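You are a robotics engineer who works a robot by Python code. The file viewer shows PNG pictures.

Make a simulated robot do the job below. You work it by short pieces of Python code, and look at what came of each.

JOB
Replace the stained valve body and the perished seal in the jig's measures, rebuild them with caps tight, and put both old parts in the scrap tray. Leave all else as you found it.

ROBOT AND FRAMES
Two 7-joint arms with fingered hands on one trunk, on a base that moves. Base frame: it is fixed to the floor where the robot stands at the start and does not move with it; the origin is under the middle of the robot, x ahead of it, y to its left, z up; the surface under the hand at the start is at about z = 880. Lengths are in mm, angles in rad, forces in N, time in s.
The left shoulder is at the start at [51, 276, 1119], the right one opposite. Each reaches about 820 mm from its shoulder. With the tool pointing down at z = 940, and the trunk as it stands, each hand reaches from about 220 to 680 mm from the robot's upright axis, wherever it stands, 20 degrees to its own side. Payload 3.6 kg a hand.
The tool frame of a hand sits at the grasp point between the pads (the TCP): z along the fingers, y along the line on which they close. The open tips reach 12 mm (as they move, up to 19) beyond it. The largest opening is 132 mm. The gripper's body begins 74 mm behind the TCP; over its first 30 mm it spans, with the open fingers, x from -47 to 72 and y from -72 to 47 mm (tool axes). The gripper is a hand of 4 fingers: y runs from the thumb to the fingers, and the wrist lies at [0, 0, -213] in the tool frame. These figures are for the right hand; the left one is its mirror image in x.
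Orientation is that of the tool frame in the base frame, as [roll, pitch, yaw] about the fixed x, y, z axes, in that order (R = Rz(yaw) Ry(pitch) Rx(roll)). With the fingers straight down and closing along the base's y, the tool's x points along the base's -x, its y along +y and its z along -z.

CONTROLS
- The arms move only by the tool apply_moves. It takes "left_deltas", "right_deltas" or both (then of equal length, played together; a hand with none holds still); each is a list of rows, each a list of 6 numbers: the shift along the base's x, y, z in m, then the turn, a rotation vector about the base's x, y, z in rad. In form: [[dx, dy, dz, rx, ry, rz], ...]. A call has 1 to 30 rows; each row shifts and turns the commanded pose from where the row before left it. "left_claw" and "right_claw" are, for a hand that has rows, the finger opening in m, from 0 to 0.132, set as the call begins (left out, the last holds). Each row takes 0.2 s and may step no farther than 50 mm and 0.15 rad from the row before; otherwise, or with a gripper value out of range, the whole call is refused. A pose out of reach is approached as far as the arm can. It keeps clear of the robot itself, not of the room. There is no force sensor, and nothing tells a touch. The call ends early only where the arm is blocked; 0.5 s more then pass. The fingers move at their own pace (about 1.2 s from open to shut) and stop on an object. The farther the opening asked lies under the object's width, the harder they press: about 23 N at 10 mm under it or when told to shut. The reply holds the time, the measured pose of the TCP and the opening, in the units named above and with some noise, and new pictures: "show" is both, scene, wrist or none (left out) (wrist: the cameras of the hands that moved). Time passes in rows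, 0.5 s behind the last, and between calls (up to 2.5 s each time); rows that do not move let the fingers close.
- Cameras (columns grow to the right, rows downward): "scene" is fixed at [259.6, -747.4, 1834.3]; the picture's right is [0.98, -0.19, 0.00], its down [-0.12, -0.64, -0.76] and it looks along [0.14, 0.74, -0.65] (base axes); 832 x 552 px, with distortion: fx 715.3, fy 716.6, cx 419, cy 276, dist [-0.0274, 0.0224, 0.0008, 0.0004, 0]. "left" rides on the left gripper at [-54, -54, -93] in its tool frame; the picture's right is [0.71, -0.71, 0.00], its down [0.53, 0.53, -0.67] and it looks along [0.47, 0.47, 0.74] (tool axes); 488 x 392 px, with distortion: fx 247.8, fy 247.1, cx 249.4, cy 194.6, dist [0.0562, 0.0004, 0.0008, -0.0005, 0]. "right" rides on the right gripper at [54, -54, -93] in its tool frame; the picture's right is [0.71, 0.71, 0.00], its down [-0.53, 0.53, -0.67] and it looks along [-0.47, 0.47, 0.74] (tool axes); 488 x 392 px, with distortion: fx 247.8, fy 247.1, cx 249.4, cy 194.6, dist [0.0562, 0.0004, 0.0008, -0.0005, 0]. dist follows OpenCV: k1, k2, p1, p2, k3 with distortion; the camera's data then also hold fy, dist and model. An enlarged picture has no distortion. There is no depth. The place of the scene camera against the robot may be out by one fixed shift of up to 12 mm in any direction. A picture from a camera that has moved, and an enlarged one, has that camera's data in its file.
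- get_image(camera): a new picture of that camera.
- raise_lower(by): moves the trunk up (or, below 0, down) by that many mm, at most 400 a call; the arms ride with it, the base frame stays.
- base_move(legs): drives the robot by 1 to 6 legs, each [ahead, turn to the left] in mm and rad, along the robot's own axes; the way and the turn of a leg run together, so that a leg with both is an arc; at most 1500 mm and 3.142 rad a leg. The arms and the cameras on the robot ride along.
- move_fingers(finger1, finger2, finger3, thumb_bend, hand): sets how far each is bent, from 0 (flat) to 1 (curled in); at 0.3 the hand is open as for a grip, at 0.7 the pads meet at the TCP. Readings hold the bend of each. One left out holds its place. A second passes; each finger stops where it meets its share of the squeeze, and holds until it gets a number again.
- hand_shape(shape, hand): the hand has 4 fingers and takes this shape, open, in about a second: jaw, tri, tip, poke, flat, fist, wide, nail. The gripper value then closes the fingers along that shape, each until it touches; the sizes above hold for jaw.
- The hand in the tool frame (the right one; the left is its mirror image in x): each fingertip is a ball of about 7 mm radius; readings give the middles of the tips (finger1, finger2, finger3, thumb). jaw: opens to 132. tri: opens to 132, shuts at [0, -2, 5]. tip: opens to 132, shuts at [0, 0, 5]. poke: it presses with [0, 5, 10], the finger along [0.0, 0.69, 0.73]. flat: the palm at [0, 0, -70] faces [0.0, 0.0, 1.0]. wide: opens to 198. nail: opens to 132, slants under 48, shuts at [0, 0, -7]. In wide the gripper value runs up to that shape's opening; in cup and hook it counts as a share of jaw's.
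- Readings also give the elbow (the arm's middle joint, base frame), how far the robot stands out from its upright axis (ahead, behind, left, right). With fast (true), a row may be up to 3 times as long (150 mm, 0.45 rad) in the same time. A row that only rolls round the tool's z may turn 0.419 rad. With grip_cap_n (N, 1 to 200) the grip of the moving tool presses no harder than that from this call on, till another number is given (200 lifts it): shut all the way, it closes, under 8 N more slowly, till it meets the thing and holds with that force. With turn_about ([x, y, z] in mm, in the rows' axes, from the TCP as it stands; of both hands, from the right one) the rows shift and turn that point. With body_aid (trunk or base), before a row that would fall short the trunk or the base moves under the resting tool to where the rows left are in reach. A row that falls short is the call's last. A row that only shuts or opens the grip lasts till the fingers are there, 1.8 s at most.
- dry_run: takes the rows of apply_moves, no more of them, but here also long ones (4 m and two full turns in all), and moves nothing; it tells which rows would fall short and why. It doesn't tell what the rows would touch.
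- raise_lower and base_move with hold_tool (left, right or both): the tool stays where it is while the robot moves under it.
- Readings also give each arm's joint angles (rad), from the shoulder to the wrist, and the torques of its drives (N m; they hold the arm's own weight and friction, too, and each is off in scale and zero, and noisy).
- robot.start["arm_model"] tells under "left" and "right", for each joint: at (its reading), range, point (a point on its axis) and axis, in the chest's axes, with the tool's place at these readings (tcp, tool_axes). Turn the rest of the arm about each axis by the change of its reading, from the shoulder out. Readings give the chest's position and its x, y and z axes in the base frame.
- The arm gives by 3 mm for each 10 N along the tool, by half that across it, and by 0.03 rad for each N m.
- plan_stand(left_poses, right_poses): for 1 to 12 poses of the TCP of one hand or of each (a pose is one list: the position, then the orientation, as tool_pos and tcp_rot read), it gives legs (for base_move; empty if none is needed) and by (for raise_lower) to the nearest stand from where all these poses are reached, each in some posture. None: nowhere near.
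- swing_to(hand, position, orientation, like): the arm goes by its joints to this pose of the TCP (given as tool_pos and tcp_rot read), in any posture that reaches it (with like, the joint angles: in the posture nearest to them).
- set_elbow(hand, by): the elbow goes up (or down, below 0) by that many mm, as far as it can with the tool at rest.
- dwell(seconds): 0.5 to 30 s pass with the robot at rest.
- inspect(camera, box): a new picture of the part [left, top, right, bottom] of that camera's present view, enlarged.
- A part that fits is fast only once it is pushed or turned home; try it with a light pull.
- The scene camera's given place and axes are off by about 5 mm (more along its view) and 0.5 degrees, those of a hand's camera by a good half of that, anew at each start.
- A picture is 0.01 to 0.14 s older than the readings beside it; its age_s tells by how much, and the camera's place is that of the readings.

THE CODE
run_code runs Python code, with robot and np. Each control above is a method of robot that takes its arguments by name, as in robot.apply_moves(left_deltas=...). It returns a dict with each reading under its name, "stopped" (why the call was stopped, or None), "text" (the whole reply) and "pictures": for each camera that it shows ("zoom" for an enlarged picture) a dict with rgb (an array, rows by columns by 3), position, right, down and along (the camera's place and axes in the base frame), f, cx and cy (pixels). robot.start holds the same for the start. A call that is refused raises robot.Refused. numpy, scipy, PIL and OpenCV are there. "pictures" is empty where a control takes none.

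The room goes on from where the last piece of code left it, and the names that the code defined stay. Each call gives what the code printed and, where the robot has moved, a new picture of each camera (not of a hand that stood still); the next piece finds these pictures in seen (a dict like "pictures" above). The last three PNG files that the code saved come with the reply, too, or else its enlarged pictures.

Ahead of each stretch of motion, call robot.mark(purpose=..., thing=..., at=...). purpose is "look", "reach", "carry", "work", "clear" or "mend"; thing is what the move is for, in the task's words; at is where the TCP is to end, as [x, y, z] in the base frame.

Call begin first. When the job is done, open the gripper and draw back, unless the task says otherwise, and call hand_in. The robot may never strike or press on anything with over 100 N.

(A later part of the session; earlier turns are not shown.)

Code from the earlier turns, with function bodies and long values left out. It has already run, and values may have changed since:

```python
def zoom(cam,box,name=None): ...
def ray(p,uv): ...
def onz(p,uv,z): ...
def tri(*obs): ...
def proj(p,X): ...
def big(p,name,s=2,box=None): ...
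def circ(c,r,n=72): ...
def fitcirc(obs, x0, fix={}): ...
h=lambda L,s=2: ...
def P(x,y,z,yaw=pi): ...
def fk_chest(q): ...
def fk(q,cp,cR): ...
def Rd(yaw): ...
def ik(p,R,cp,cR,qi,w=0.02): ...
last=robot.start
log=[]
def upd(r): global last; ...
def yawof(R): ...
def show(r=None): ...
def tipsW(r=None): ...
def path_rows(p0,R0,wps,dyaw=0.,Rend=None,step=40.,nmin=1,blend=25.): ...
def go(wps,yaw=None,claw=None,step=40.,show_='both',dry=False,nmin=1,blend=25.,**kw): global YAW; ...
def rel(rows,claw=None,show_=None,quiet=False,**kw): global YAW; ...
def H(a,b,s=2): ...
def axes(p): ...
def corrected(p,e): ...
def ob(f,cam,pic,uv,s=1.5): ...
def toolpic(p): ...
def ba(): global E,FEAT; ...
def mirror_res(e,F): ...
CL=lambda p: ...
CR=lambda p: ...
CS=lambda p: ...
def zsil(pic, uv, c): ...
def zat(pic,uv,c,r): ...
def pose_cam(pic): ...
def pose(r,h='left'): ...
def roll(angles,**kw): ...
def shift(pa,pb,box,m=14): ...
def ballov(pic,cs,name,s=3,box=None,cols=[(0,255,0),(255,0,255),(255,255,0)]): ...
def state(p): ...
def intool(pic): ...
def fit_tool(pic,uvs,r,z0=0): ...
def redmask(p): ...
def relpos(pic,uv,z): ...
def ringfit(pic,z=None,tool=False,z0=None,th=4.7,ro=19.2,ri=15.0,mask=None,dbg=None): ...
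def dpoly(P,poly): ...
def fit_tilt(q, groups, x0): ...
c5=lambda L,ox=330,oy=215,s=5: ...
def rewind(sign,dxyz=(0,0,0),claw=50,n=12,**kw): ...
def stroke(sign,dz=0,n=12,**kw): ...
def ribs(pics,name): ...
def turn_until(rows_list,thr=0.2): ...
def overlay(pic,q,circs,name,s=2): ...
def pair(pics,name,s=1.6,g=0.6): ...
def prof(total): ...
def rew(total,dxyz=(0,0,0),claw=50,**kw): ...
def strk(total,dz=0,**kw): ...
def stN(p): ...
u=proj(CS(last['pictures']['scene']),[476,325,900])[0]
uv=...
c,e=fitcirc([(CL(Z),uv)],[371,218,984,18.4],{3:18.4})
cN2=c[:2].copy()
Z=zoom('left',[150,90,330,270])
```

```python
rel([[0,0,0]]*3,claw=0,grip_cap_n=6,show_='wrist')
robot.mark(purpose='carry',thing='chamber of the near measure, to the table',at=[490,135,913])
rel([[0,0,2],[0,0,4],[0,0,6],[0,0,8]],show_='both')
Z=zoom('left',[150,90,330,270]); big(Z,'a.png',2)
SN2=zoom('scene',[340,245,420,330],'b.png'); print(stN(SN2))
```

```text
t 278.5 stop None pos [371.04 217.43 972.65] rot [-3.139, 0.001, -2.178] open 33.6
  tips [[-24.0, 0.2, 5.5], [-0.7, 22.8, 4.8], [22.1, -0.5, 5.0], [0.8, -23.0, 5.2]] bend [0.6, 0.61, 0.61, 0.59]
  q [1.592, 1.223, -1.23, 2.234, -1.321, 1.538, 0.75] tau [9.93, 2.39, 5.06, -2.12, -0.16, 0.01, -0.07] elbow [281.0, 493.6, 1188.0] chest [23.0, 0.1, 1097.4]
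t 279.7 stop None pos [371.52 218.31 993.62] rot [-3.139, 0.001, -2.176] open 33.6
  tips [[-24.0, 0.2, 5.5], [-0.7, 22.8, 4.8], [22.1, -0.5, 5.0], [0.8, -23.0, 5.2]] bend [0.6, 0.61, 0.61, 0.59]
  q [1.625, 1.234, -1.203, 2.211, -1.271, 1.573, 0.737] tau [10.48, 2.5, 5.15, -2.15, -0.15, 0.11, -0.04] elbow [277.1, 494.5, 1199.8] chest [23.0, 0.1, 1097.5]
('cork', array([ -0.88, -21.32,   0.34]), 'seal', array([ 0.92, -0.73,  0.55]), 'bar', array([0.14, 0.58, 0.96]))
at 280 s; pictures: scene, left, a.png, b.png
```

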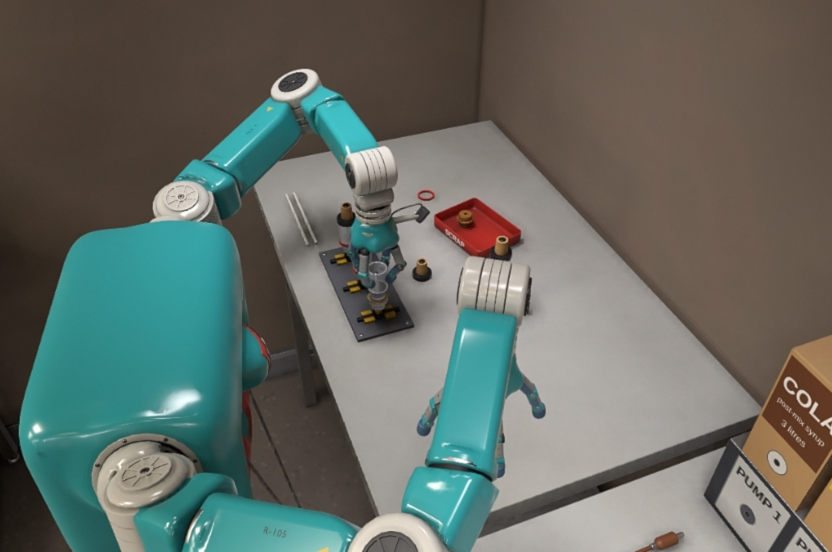

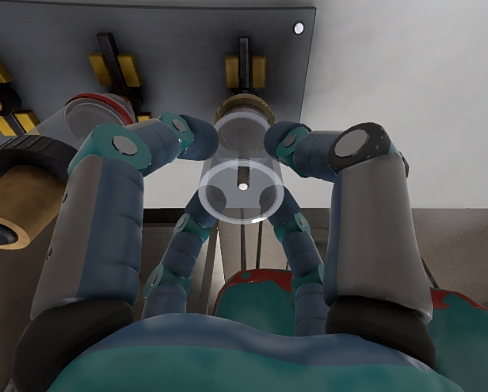

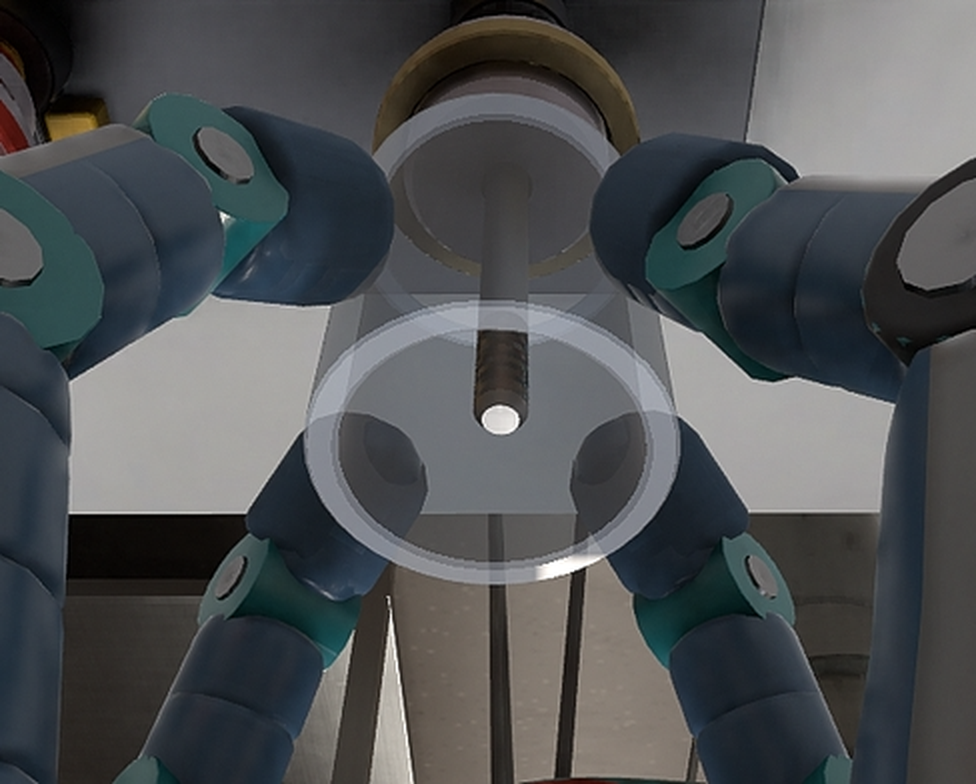

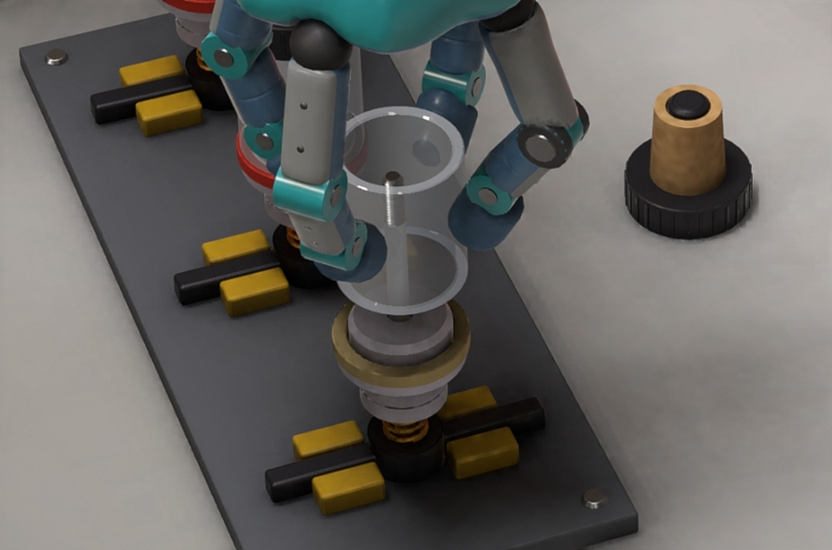

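```python
B=np.array([455.,115.])
robot.mark(purpose='carry',thing='chamber of the near measure, to the table',at=[455,115,913.3])
go([[371.3,217.8,1060],[B[0],B[1],1060],[B[0],B[1],926]],blend=20,dry=True)
go([[371.3,217.8,1060],[B[0],B[1],1060],[B[0],B[1],926]],blend=20,show_=None)
p,_=pose(last)
go([[p[0],p[1],913.2]],step=6)
Z=zoom('left',[150,90,330,270]); big(Z,'a.png',2)
u=proj(CS(last['pictures']['scene']),[B[0],B[1],900])[0]; print(u)
zoom('scene',[int(u[0])-45,int(u[1])-50,int(u[0])+35,int(u[1])+25],'b.png');
```

```text
10 every row is in reach
left fingertips at the last pose, as now bent (base frame): [[469.0, 134.0, 921.0], [437.0, 127.0, 921.0], [443.0, 96.0, 921.0], [474.0, 101.0, 921.0]]
t 282.1 stop None pos [454.1 115.3 926.4] rot [3.139, 0.005, -2.17] open 34.3
  tips [[-24.0, 0.2, 5.5], [-0.7, 22.8, 4.8], [22.1, -0.5, 5.0], [0.8, -23.0, 5.2]] bend [0.6, 0.61, 0.61, 0.59]
  q [1.613, 0.794, -1.344, 1.794, -1.454, 1.503, 0.731] tau [13.24, 3.42, 6.03, -0.92, -0.23, 0.06, 0.03] elbow [357.1, 386.5, 1158.0] chest [23.1, 0.1, 1097.4]
t 283.2 stop None pos [454.75 114.76 914.22] rot [3.139, 0.004, -2.18] open 34.2
  tips [[-24.0, 0.2, 5.5], [-0.7, 22.3, 5.1], [22.1, -0.5, 5.0], [0.8, -23.0, 5.2]] bend [0.6, 0.6, 0.61, 0.59]
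  q [1.592, 0.785, -1.356, 1.792, -1.478, 1.485, 0.723] tau [12.5, 3.84, 5.34, -0.64, -0.1, -0.06, 0.02] elbow [358.2, 385.4, 1152.4] chest [23.0, 0.1, 1097.4]
[433.54 344.85]
at 283 s; pictures: scene, left, a.png, b.png
```

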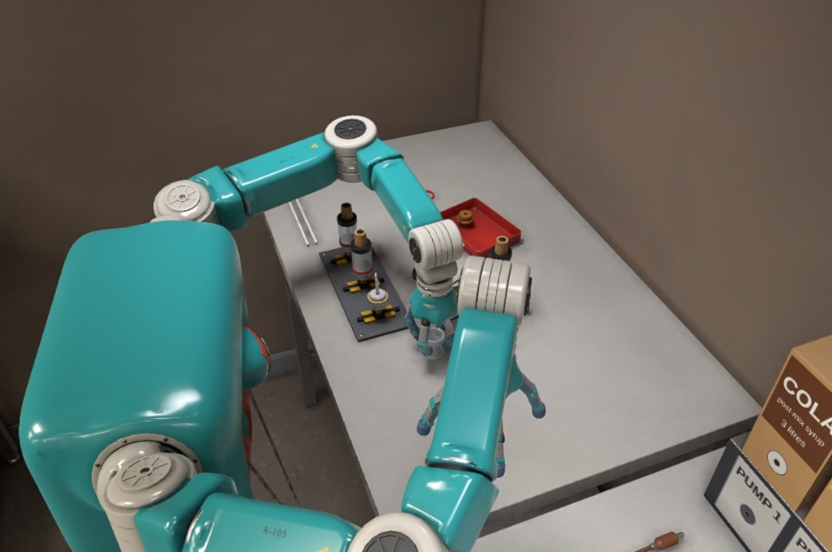

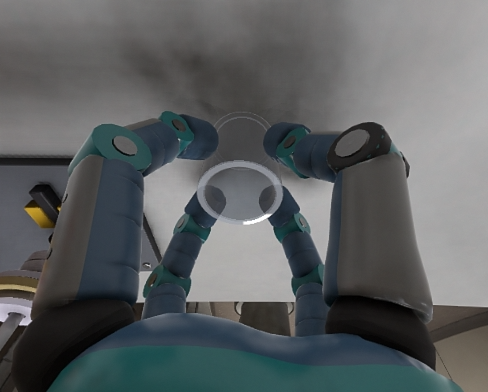

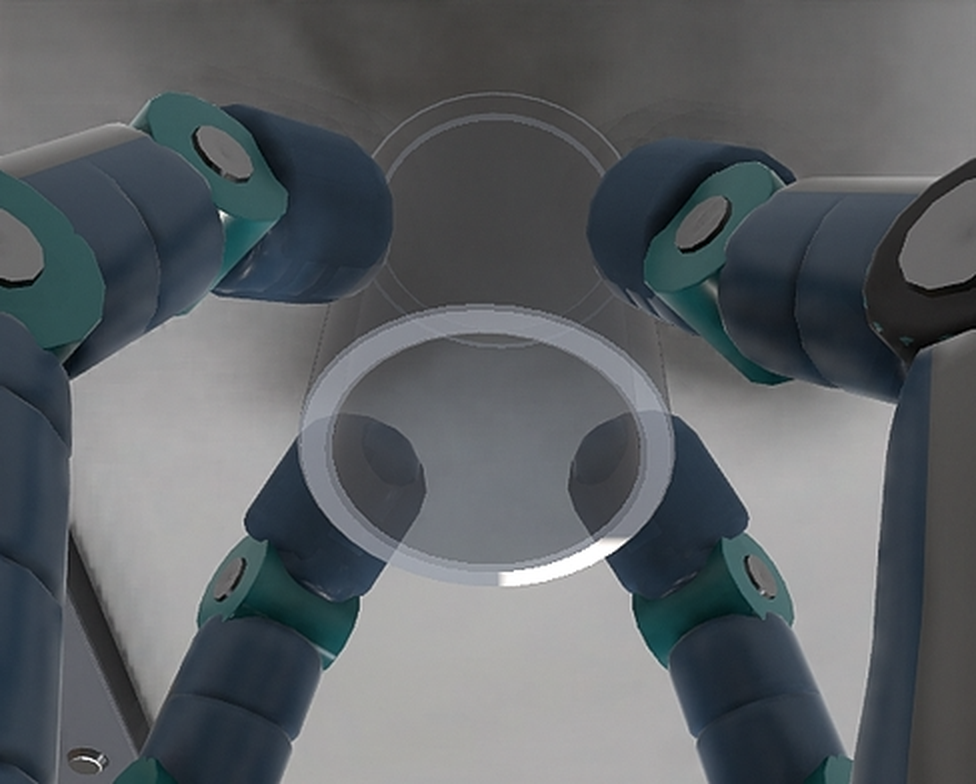

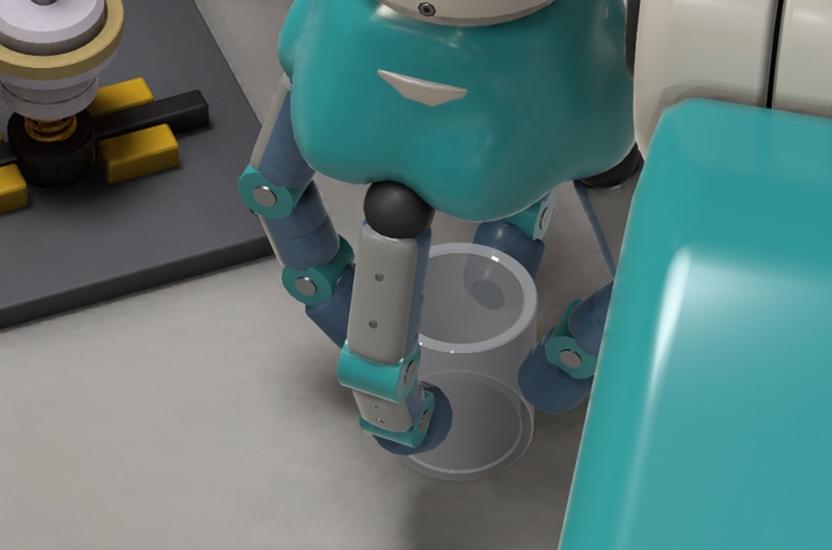

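```python
robot.mark(purpose='clear',thing='chamber of the near measure',at=[455,115,950])
rel([[0,0,0]],claw=52,quiet=True)
robot.mark(purpose='reach',thing='perished seal',at=[371.3,217.6,942.3])
go([[454.8,114.8,1030],[371.3,217.6,1030],[371.3,217.6,970]],blend=28)
Z=zoom('left',[170,70,320,220]); big(Z,'a.png',2)
zoom('scene',[340,245,470,380],'b.png');
```

```text
t 286.8 stop None pos [370.07 217.37 968.15] rot [-3.14, -0.007, -2.177] open 52.9
  tips [[-33.2, -0.3, 4.5], [0.6, 34.0, 5.0], [32.9, -0.2, 5.1], [0.0, -32.1, 5.5]] bend [0.54, 0.54, 0.54, 0.54]
  q [1.566, 1.223, -1.218, 2.234, -1.333, 1.536, 0.747] tau [9.6, 2.92, 5.01, -1.86, -0.19, -0.07, -0.17] elbow [279.5, 495.4, 1185.9] chest [25.1, -0.4, 1100.2]
at 287 s; pictures: scene, left, a.png, b.png
```

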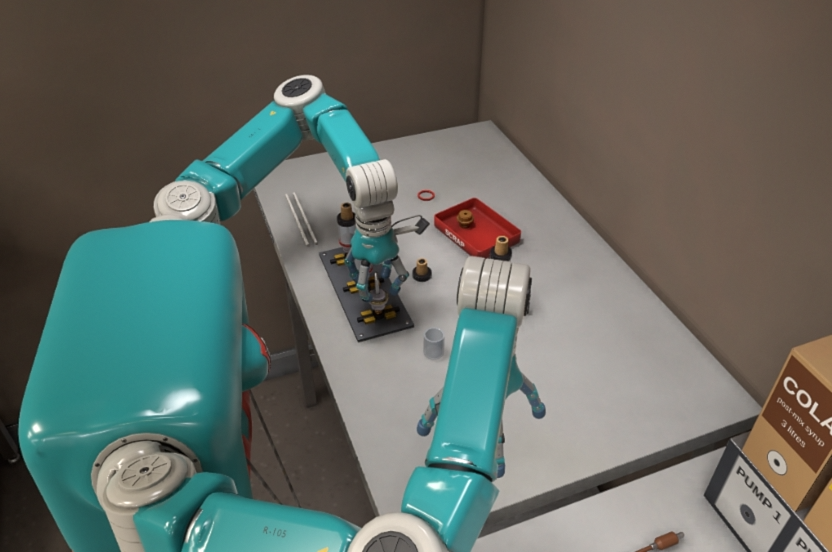

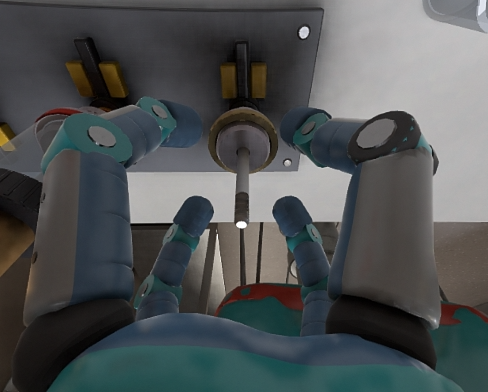

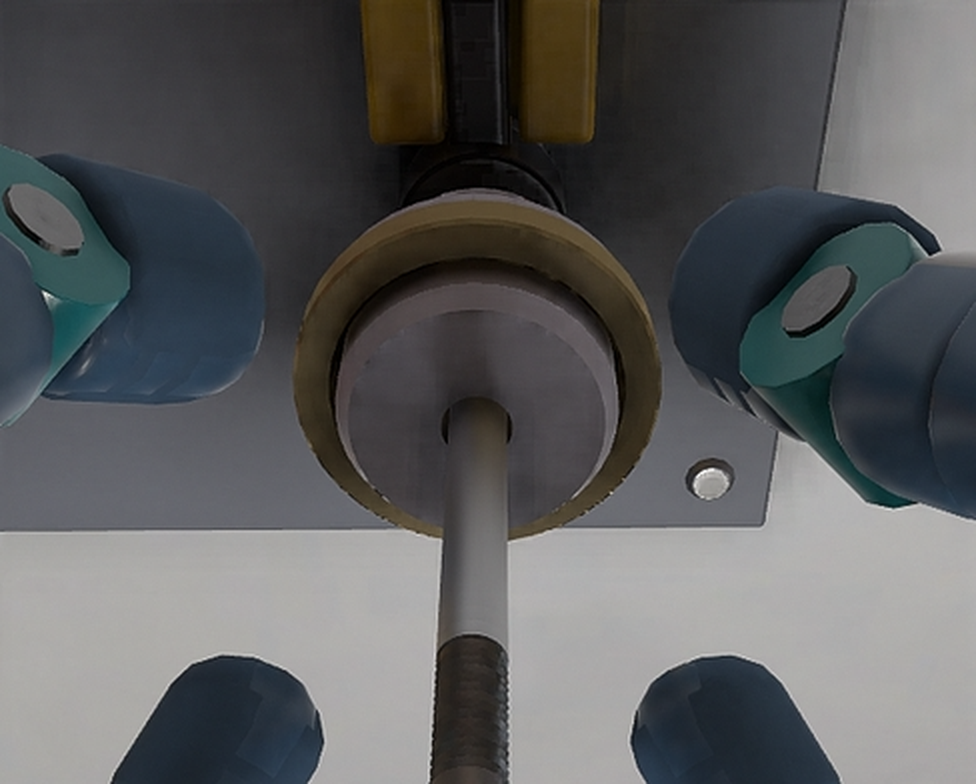

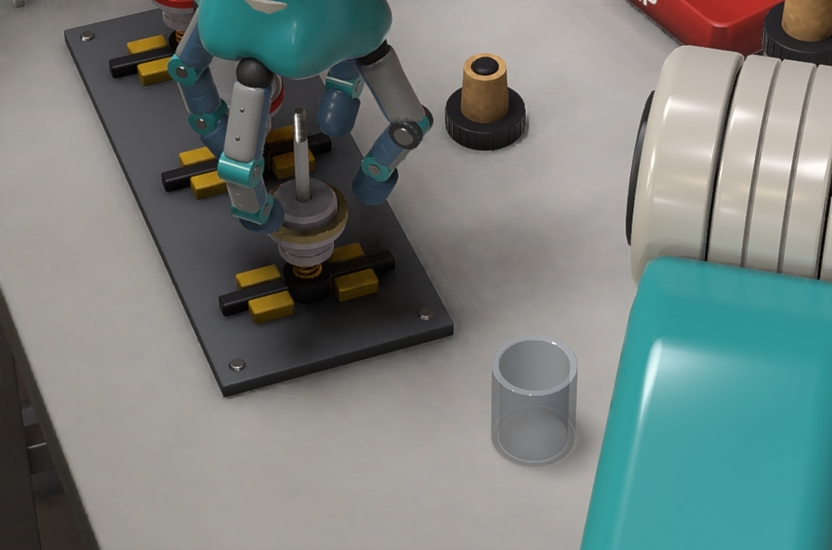

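```python
uv=h([(480,223),(400,238),(340,276),(303,330),(295,380),(312,445),(350,496),(400,526),(560,525),(615,488),(650,432),(661,380),(648,320),(610,270),(550,234)])
c,e=fitcirc([(CL(Z),uv)],[371,218,938.8,19.2],{3:19.2}); print(c,e,fitcirc([(CL(Z),uv)],[371,218,938.8,19.2],{2:938.8}))
ct,_=fit_tool(Z,uv,19.2,28); print(ct)
p,R=pose(last); w=p+R@ct[:3]; print(w)
print('stem',onz(CL(Z),H(476,420),946))
cS=w[:2].copy()
go([[cS[0],cS[1],w[2]+3.5]],step=12,show_='wrist')
Z=zoom('left',[170,90,320,240]); big(Z,'a.png',2)
```

```text
[369.39 217.36 937.14  19.2 ] 0.14 (array([370.37, 217.5 , 938.8 ,  18.93]), 0.14)
[-0.21 -0.09 30.99 19.2 ]
[370.15 217.29 937.16]
stem [371.95 217.89 946.  ]
t 287.7 stop None pos [369.99 217.71 941.58] rot [-3.137, 0.005, -2.17] open 52.9
  tips [[-33.2, -0.3, 4.5], [0.6, 34.0, 5.0], [32.9, -0.2, 5.1], [0.0, -32.1, 5.5]] bend [0.54, 0.54, 0.54, 0.54]
  q [1.559, 1.213, -1.286, 2.255, -1.396, 1.485, 0.773] tau [9.93, 2.93, 5.06, -1.31, -0.32, -0.1, 0.06] elbow [284.2, 493.4, 1174.3] chest [23.7, -1.3, 1095.4]
at 288 s; pictures: scene, left, a.png
```

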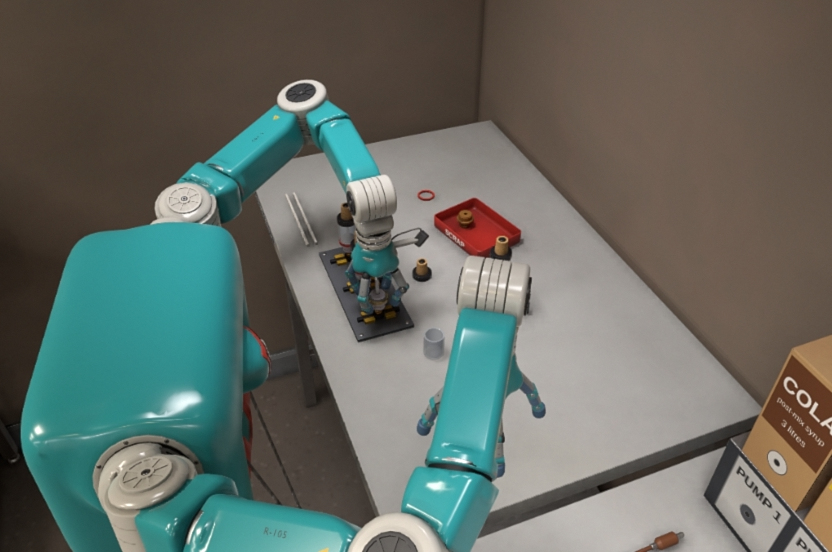

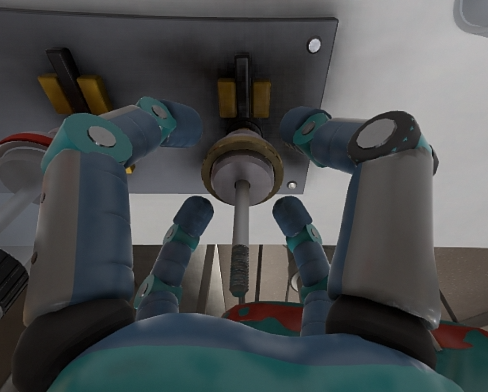

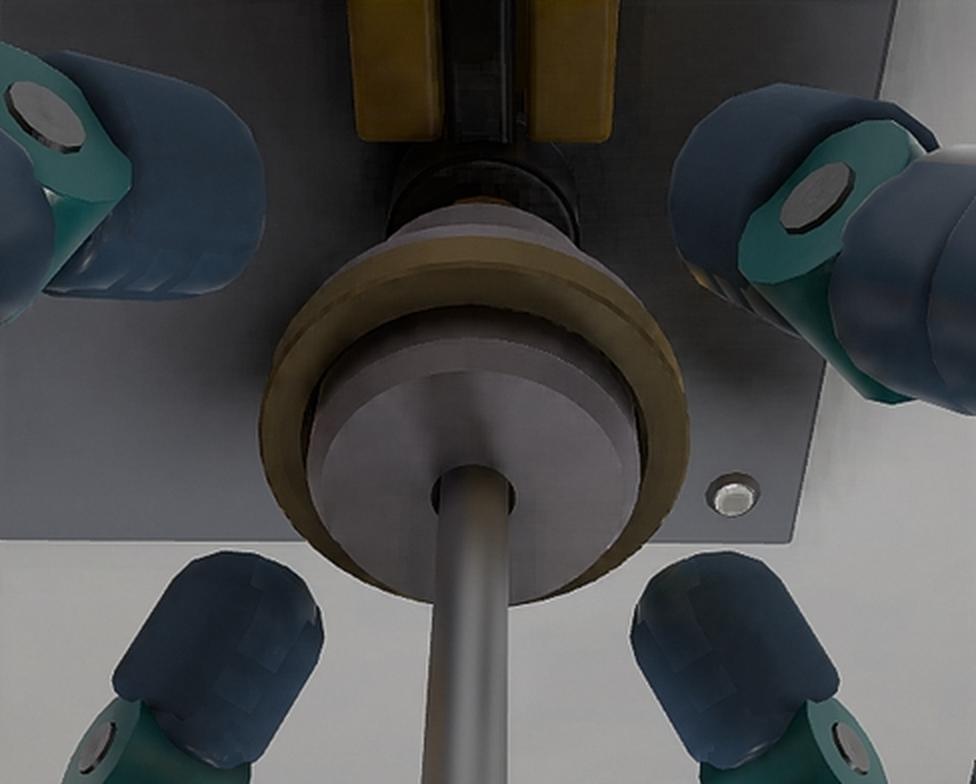

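```python
uv=h([(480,263),(390,279),(320,318),(275,372),(260,430),(272,490),(305,545),(360,587),(570,590),(635,553),(675,495),(689,435),(676,375),(635,318),(565,277)])
print(fit_tool(Z,uv,19.2,4), fit_tool(Z,uv,18.9,4))
print(fitcirc([(CL(Z),uv)],[371,218,938.8,19.2],{3:19.2}))
# boss top circle
uvb=h([(478,372),(410,383),(350,420),(323,470),(330,525),(365,570),(545,385),(600,425),(622,475),(612,530),(580,572)])
print(fitcirc([(intool(Z),uvb)],[0,0,-4,13],{2:-4.2}))
for l in log:
    p=l['left_tool_pos']
    if abs(p[1]-394)<6 and 925<p[2]<950: print(l['time'],p,l['left_tcp_rot'][2],l['left_opening'],l.get('left_shape'))
```

```text
(array([-0.29, -0.55,  2.3 , 19.2 ]), 0.29) (array([-1.05, -1.37,  0.85, 18.9 ]), 0.29)
(array([369.59, 217.04, 938.59,  19.2 ]), 0.28)
(array([-0.65, -0.9 , -4.2 , 12.84]), 0.12)
81.2 [337.1, 396.3, 943.2] -0.602 45.2 jaw
81.9 [337.3, 394.5, 942.1] -0.602 37.9 jaw
82.8 [337.3, 394.6, 947.5] -0.602 37.9 jaw
90.9 [338.0, 393.1, 944.8] -0.605 44.2 jaw
92.0 [335.7, 395.5, 946.5] -0.603 28.3 jaw
120.1 [338.7, 395.1, 947.3] -0.604 26.4 jaw
120.6 [337.8, 395.9, 946.4] -0.604 26.4 jaw
121.8 [337.7, 395.8, 946.4] -0.604 49.2 jaw
144.4 [338.7, 395.4, 937.2] -0.608 34.0 nail
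144.8 [338.4, 395.6, 934.7] -0.608 34.0 nail
146.3 [338.4, 395.5, 934.8] -0.608 48.7 nail
at 288 s; pictures: none, as the robot has not moved
```

```python
rel([[0,0,0]]*3,claw=35,grip_cap_n=4,show_=None)
robot.mark(purpose='carry',thing='perished seal, to the scrap tray',at=[625,412,897])
rel([[0,0,2],[0,0,3],[0,0,4],[0,0,5]],show_='both')
Z=zoom('left',[170,90,320,240]); big(Z,'a.png',2)
SN2=zoom('scene',[340,245,420,330],'b.png')
```

```text
t 289.1 stop None pos [371.2 218.4 942.3] rot [-3.137, 0.005, -2.17] open 37.6
  tips [[-23.7, 0.7, 4.8], [0.5, 24.0, 4.0], [24.4, -0.1, 5.2], [-0.1, -25.2, 5.4]] bend [0.59, 0.6, 0.59, 0.58]
  q [1.557, 1.213, -1.285, 2.255, -1.396, 1.485, 0.773] tau [10.1, 2.69, 5.27, -1.53, -0.21, 0.02, 0.0] elbow [284.2, 493.4, 1174.3] chest [23.9, -1.4, 1095.4]
t 290.4 stop None pos [370.75 217.92 956.11] rot [-3.135, 0.006, -2.169] open 37.6
  tips [[-23.7, 0.7, 4.8], [0.5, 24.0, 4.0], [24.4, -0.1, 5.2], [-0.1, -25.2, 5.4]] bend [0.59, 0.6, 0.59, 0.58]
  q [1.583, 1.22, -1.264, 2.246, -1.358, 1.508, 0.766] tau [10.43, 2.05, 5.49, -1.72, -0.09, 0.07, 0.05] elbow [281.1, 495.1, 1180.6] chest [23.8, -1.3, 1095.4]
at 290 s; pictures: scene, left, a.png, b.png
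```

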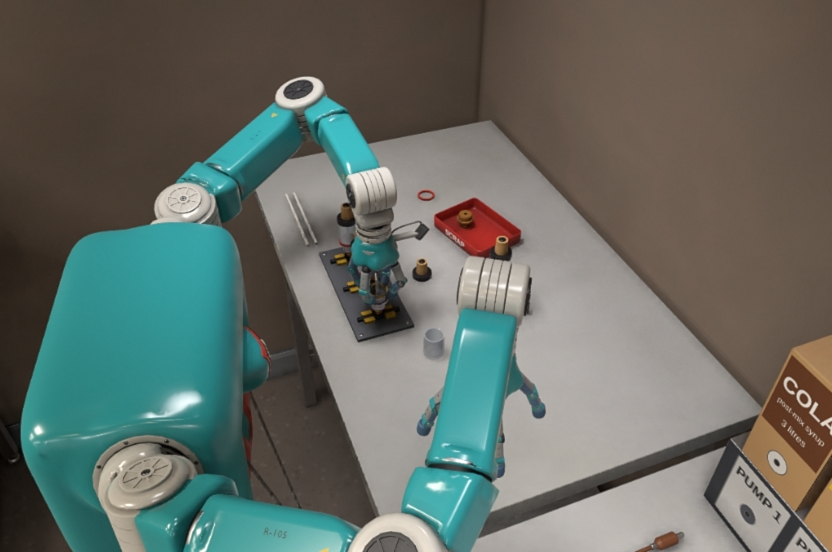

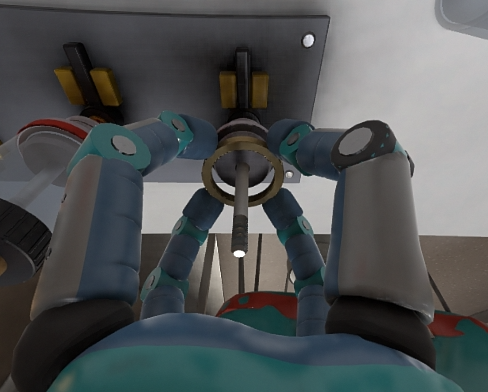

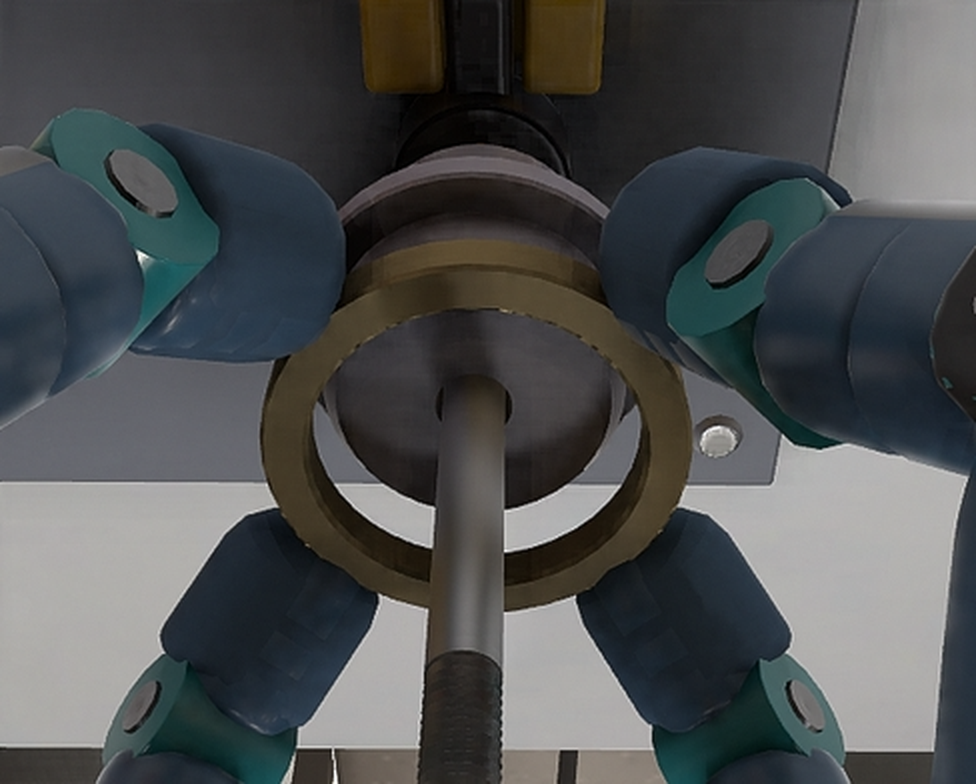

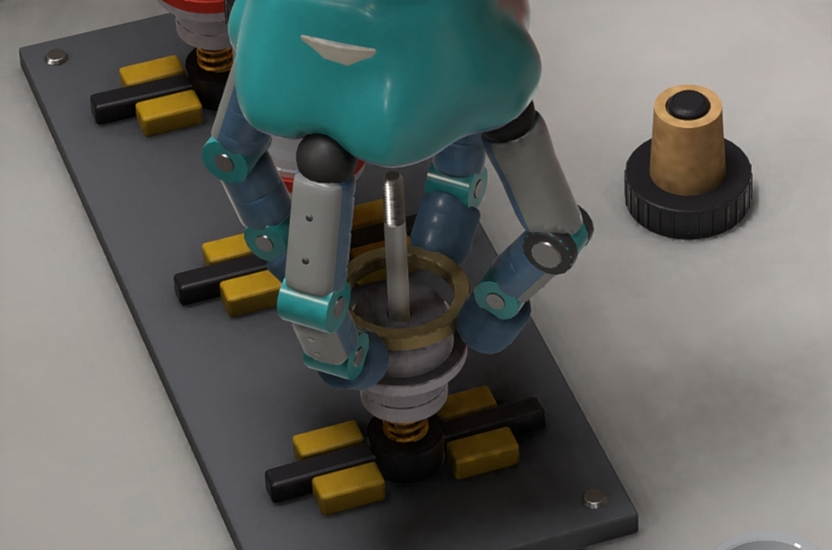

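```python
T=np.array([625.8,418.4])
robot.mark(purpose='carry',thing='perished seal, to the scrap tray',at=[625.8,418.4,898])
go([[371,217.8,1040],[T[0],T[1],1040],[T[0],T[1],935]],yaw=4.372,blend=28,step=36,dry=True)
go([[371,217.8,1040],[T[0],T[1],1040],[T[0],T[1],935]],yaw=4.372,blend=28,step=36)
big(last['pictures']['left'],'a.png',2)
zoom('scene',[425,165,535,265],'b.png');
```

```text
16 every row is in reach
left fingertips at the last pose, as now bent (base frame): [[635.0, 440.0, 930.0], [604.0, 426.0, 931.0], [619.0, 395.0, 930.0], [650.0, 409.0, 930.0]]
t 294.0 stop None pos [625.2  418.   934.35] rot [3.139, 0.005, -1.918] open 37.5
  tips [[-23.7, 0.7, 4.8], [0.5, 24.0, 4.0], [24.4, -0.1, 5.2], [-0.1, -25.2, 5.4]] bend [0.59, 0.6, 0.59, 0.58]
  q [1.497, 0.93, -1.3, 0.775, -1.489, 1.597, -0.19] tau [15.05, 5.34, 4.2, -0.81, -0.22, -0.13, 0.08] elbow [335.8, 434.7, 1138.2] chest [24.8, -0.2, 1098.3]
at 294 s; pictures: scene, left, a.png, b.png
```

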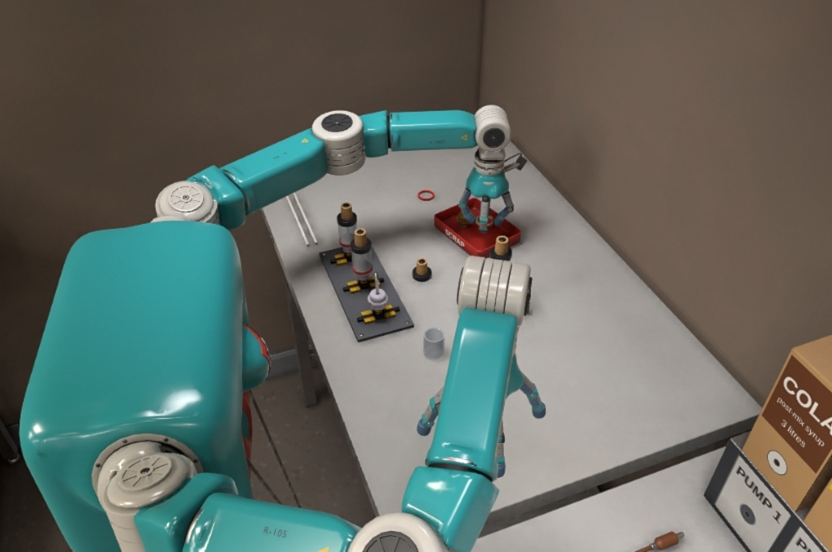

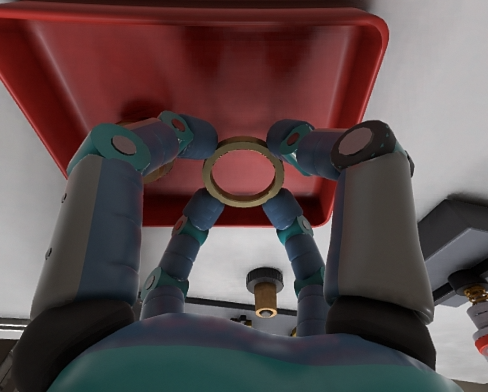

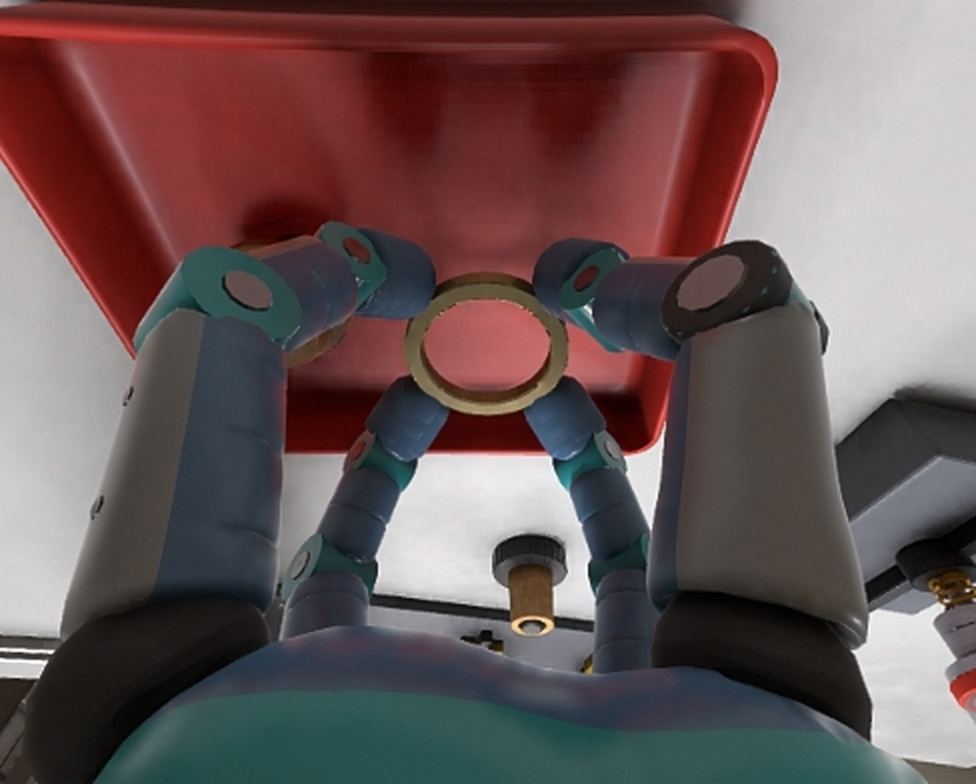

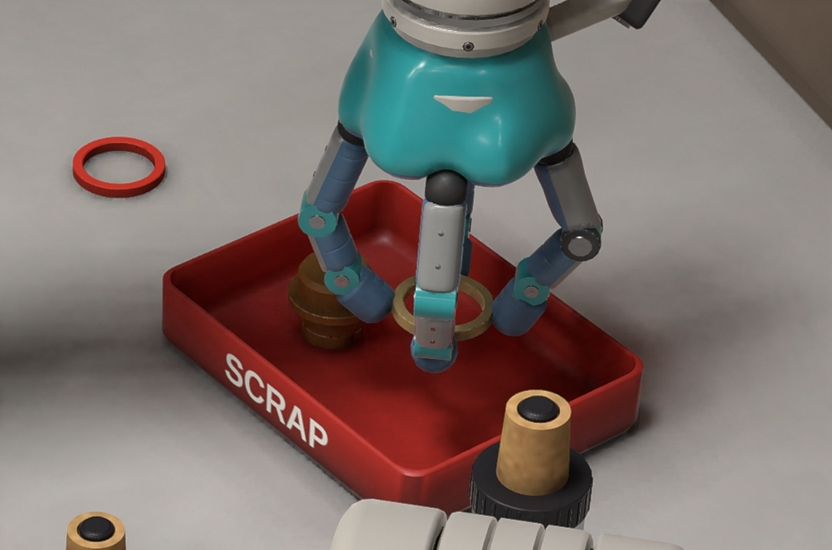

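```python
go([[T[0],T[1],898.0]],step=14,show_=None)
robot.mark(purpose='clear',thing='perished seal',at=[625.8,418.4,975])
rel([[0,0,0]],claw=46,show_='both')
big(last['pictures']['left'],'a.png',2)
zoom('scene',[425,165,535,265],'b.png');
```

```text
t 295.0 stop None pos [628.3 419.4 898.9] rot [3.14, -0.007, -1.907] open 37.5
  tips [[-23.7, 0.7, 4.8], [0.5, 24.0, 4.0], [24.4, -0.1, 5.2], [-0.1, -25.2, 5.4]] bend [0.59, 0.6, 0.59, 0.58]
  q [1.44, 0.909, -1.3, 0.759, -1.491, 1.538, -0.192] tau [14.84, 5.3, 4.03, -0.35, -0.18, -0.06, 0.01] elbow [335.8, 433.3, 1124.8] chest [24.9, 0.0, 1098.3]
t 296.0 stop None pos [626.28 418.71 898.86] rot [-3.141, -0.007, -1.907] open 44.8
  tips [[-29.5, -0.6, 5.2], [-0.4, 28.1, 4.9], [29.4, -0.1, 4.7], [-0.9, -29.0, 4.8]] bend [0.57, 0.57, 0.57, 0.56]
  q [1.44, 0.911, -1.3, 0.761, -1.491, 1.538, -0.192] tau [14.61, 5.27, 3.83, -1.21, -0.11, 0.02, -0.02] elbow [335.8, 433.3, 1124.8] chest [24.7, -0.2, 1098.3]
at 296 s; pictures: scene, left, a.png, b.png
```

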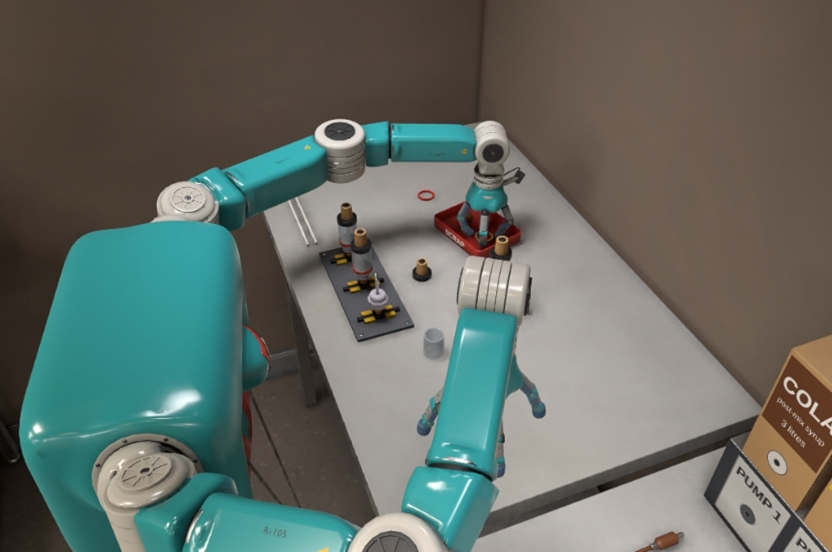

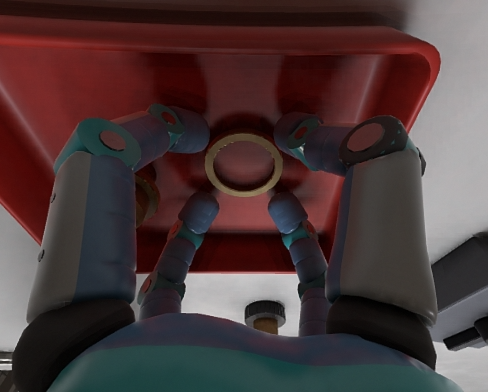

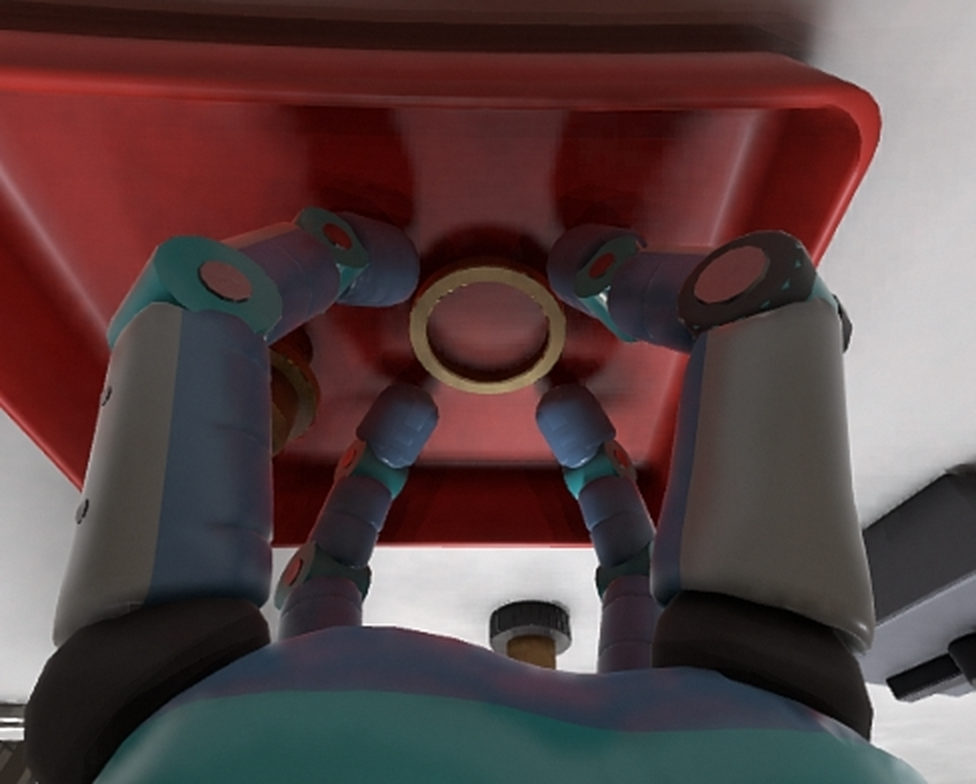

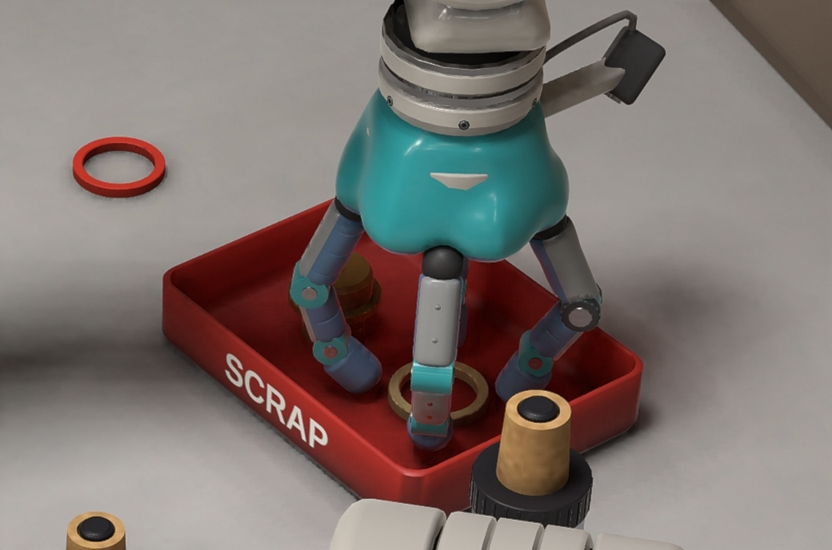

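```python
S2=np.array([535.6,599.4])
robot.mark(purpose='reach',thing='spare seal',at=[535.6,599.4,880])
go([[626,418.6,968],[S2[0],S2[1],968],[S2[0],S2[1],950]],yaw=4.107,blend=30,show_=None)
upd(robot.hand_shape(shape='nail',hand='left')); show()
go([[S2[0],S2[1],905]],claw=48,step=14,grip_cap_n=5)
big(last['pictures']['left'],'a.png',2)
Z=zoom('left',[170,70,320,220]); print(ringfit(Z,tool=True,z0=20), ringfit(Z,z0=885))
zoom('scene',[375,140,485,240],'b.png');
```

```text
t 298.1 stop None pos [535.6 598.8 948.9] rot [-3.136, 0.001, -2.178] open 44.9
  tips [[-29.5, -0.6, 5.2], [-0.6, 30.0, 6.3], [29.4, -0.1, 4.7], [-0.9, -29.0, 4.8]] bend [0.56, 0.56, 0.56, 0.56]
  q [1.365, 1.309, -1.251, 0.841, -1.442, 1.604, -0.771] tau [11.85, 5.39, 4.04, -0.78, -0.22, 0.01, 0.02] elbow [254.9, 525.3, 1150.0] chest [24.5, -0.2, 1098.3]
t 299.0 stop None pos [535.8 598.4 949. ] rot [-3.137, 0.001, -2.178] open 126.4
  tips [[-88.1, 0.1, -2.7], [0.0, 70.5, 6.2], [89.5, 0.7, -3.7], [-0.3, -71.5, 4.8]] bend [0.13, 0.31, 0.12, 0.32]
  q [1.367, 1.309, -1.253, 0.841, -1.442, 1.606, -0.771] tau [11.95, 5.51, 4.44, -0.72, -0.19, -0.05, 0.0] elbow [254.9, 525.3, 1148.0] chest [24.6, -0.1, 1098.3]
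t 300.3 stop None pos [536.24 600.56 906.35] rot [-3.137, 0.001, -2.178] open 62.6
  tips [[-92.3, 0.0, -6.7], [0.1, 32.2, -4.4], [96.3, -0.3, -9.0], [-0.5, -43.1, 5.2]] bend [0.09, 0.56, 0.06, 0.47]
  q [1.279, 1.293, -1.253, 0.859, -1.431, 1.517, -0.764] tau [12.07, 7.08, 4.37, -1.11, -0.15, -0.06, 0.05] elbow [253.5, 524.9, 1129.6] chest [24.5, -0.2, 1098.3]
(array([ 1.  , -0.74, 21.27]), 0.06) (array([535.56, 599.39, 885.56]), 0.07)
at 301 s; pictures: scene, left, a.png, b.png
```

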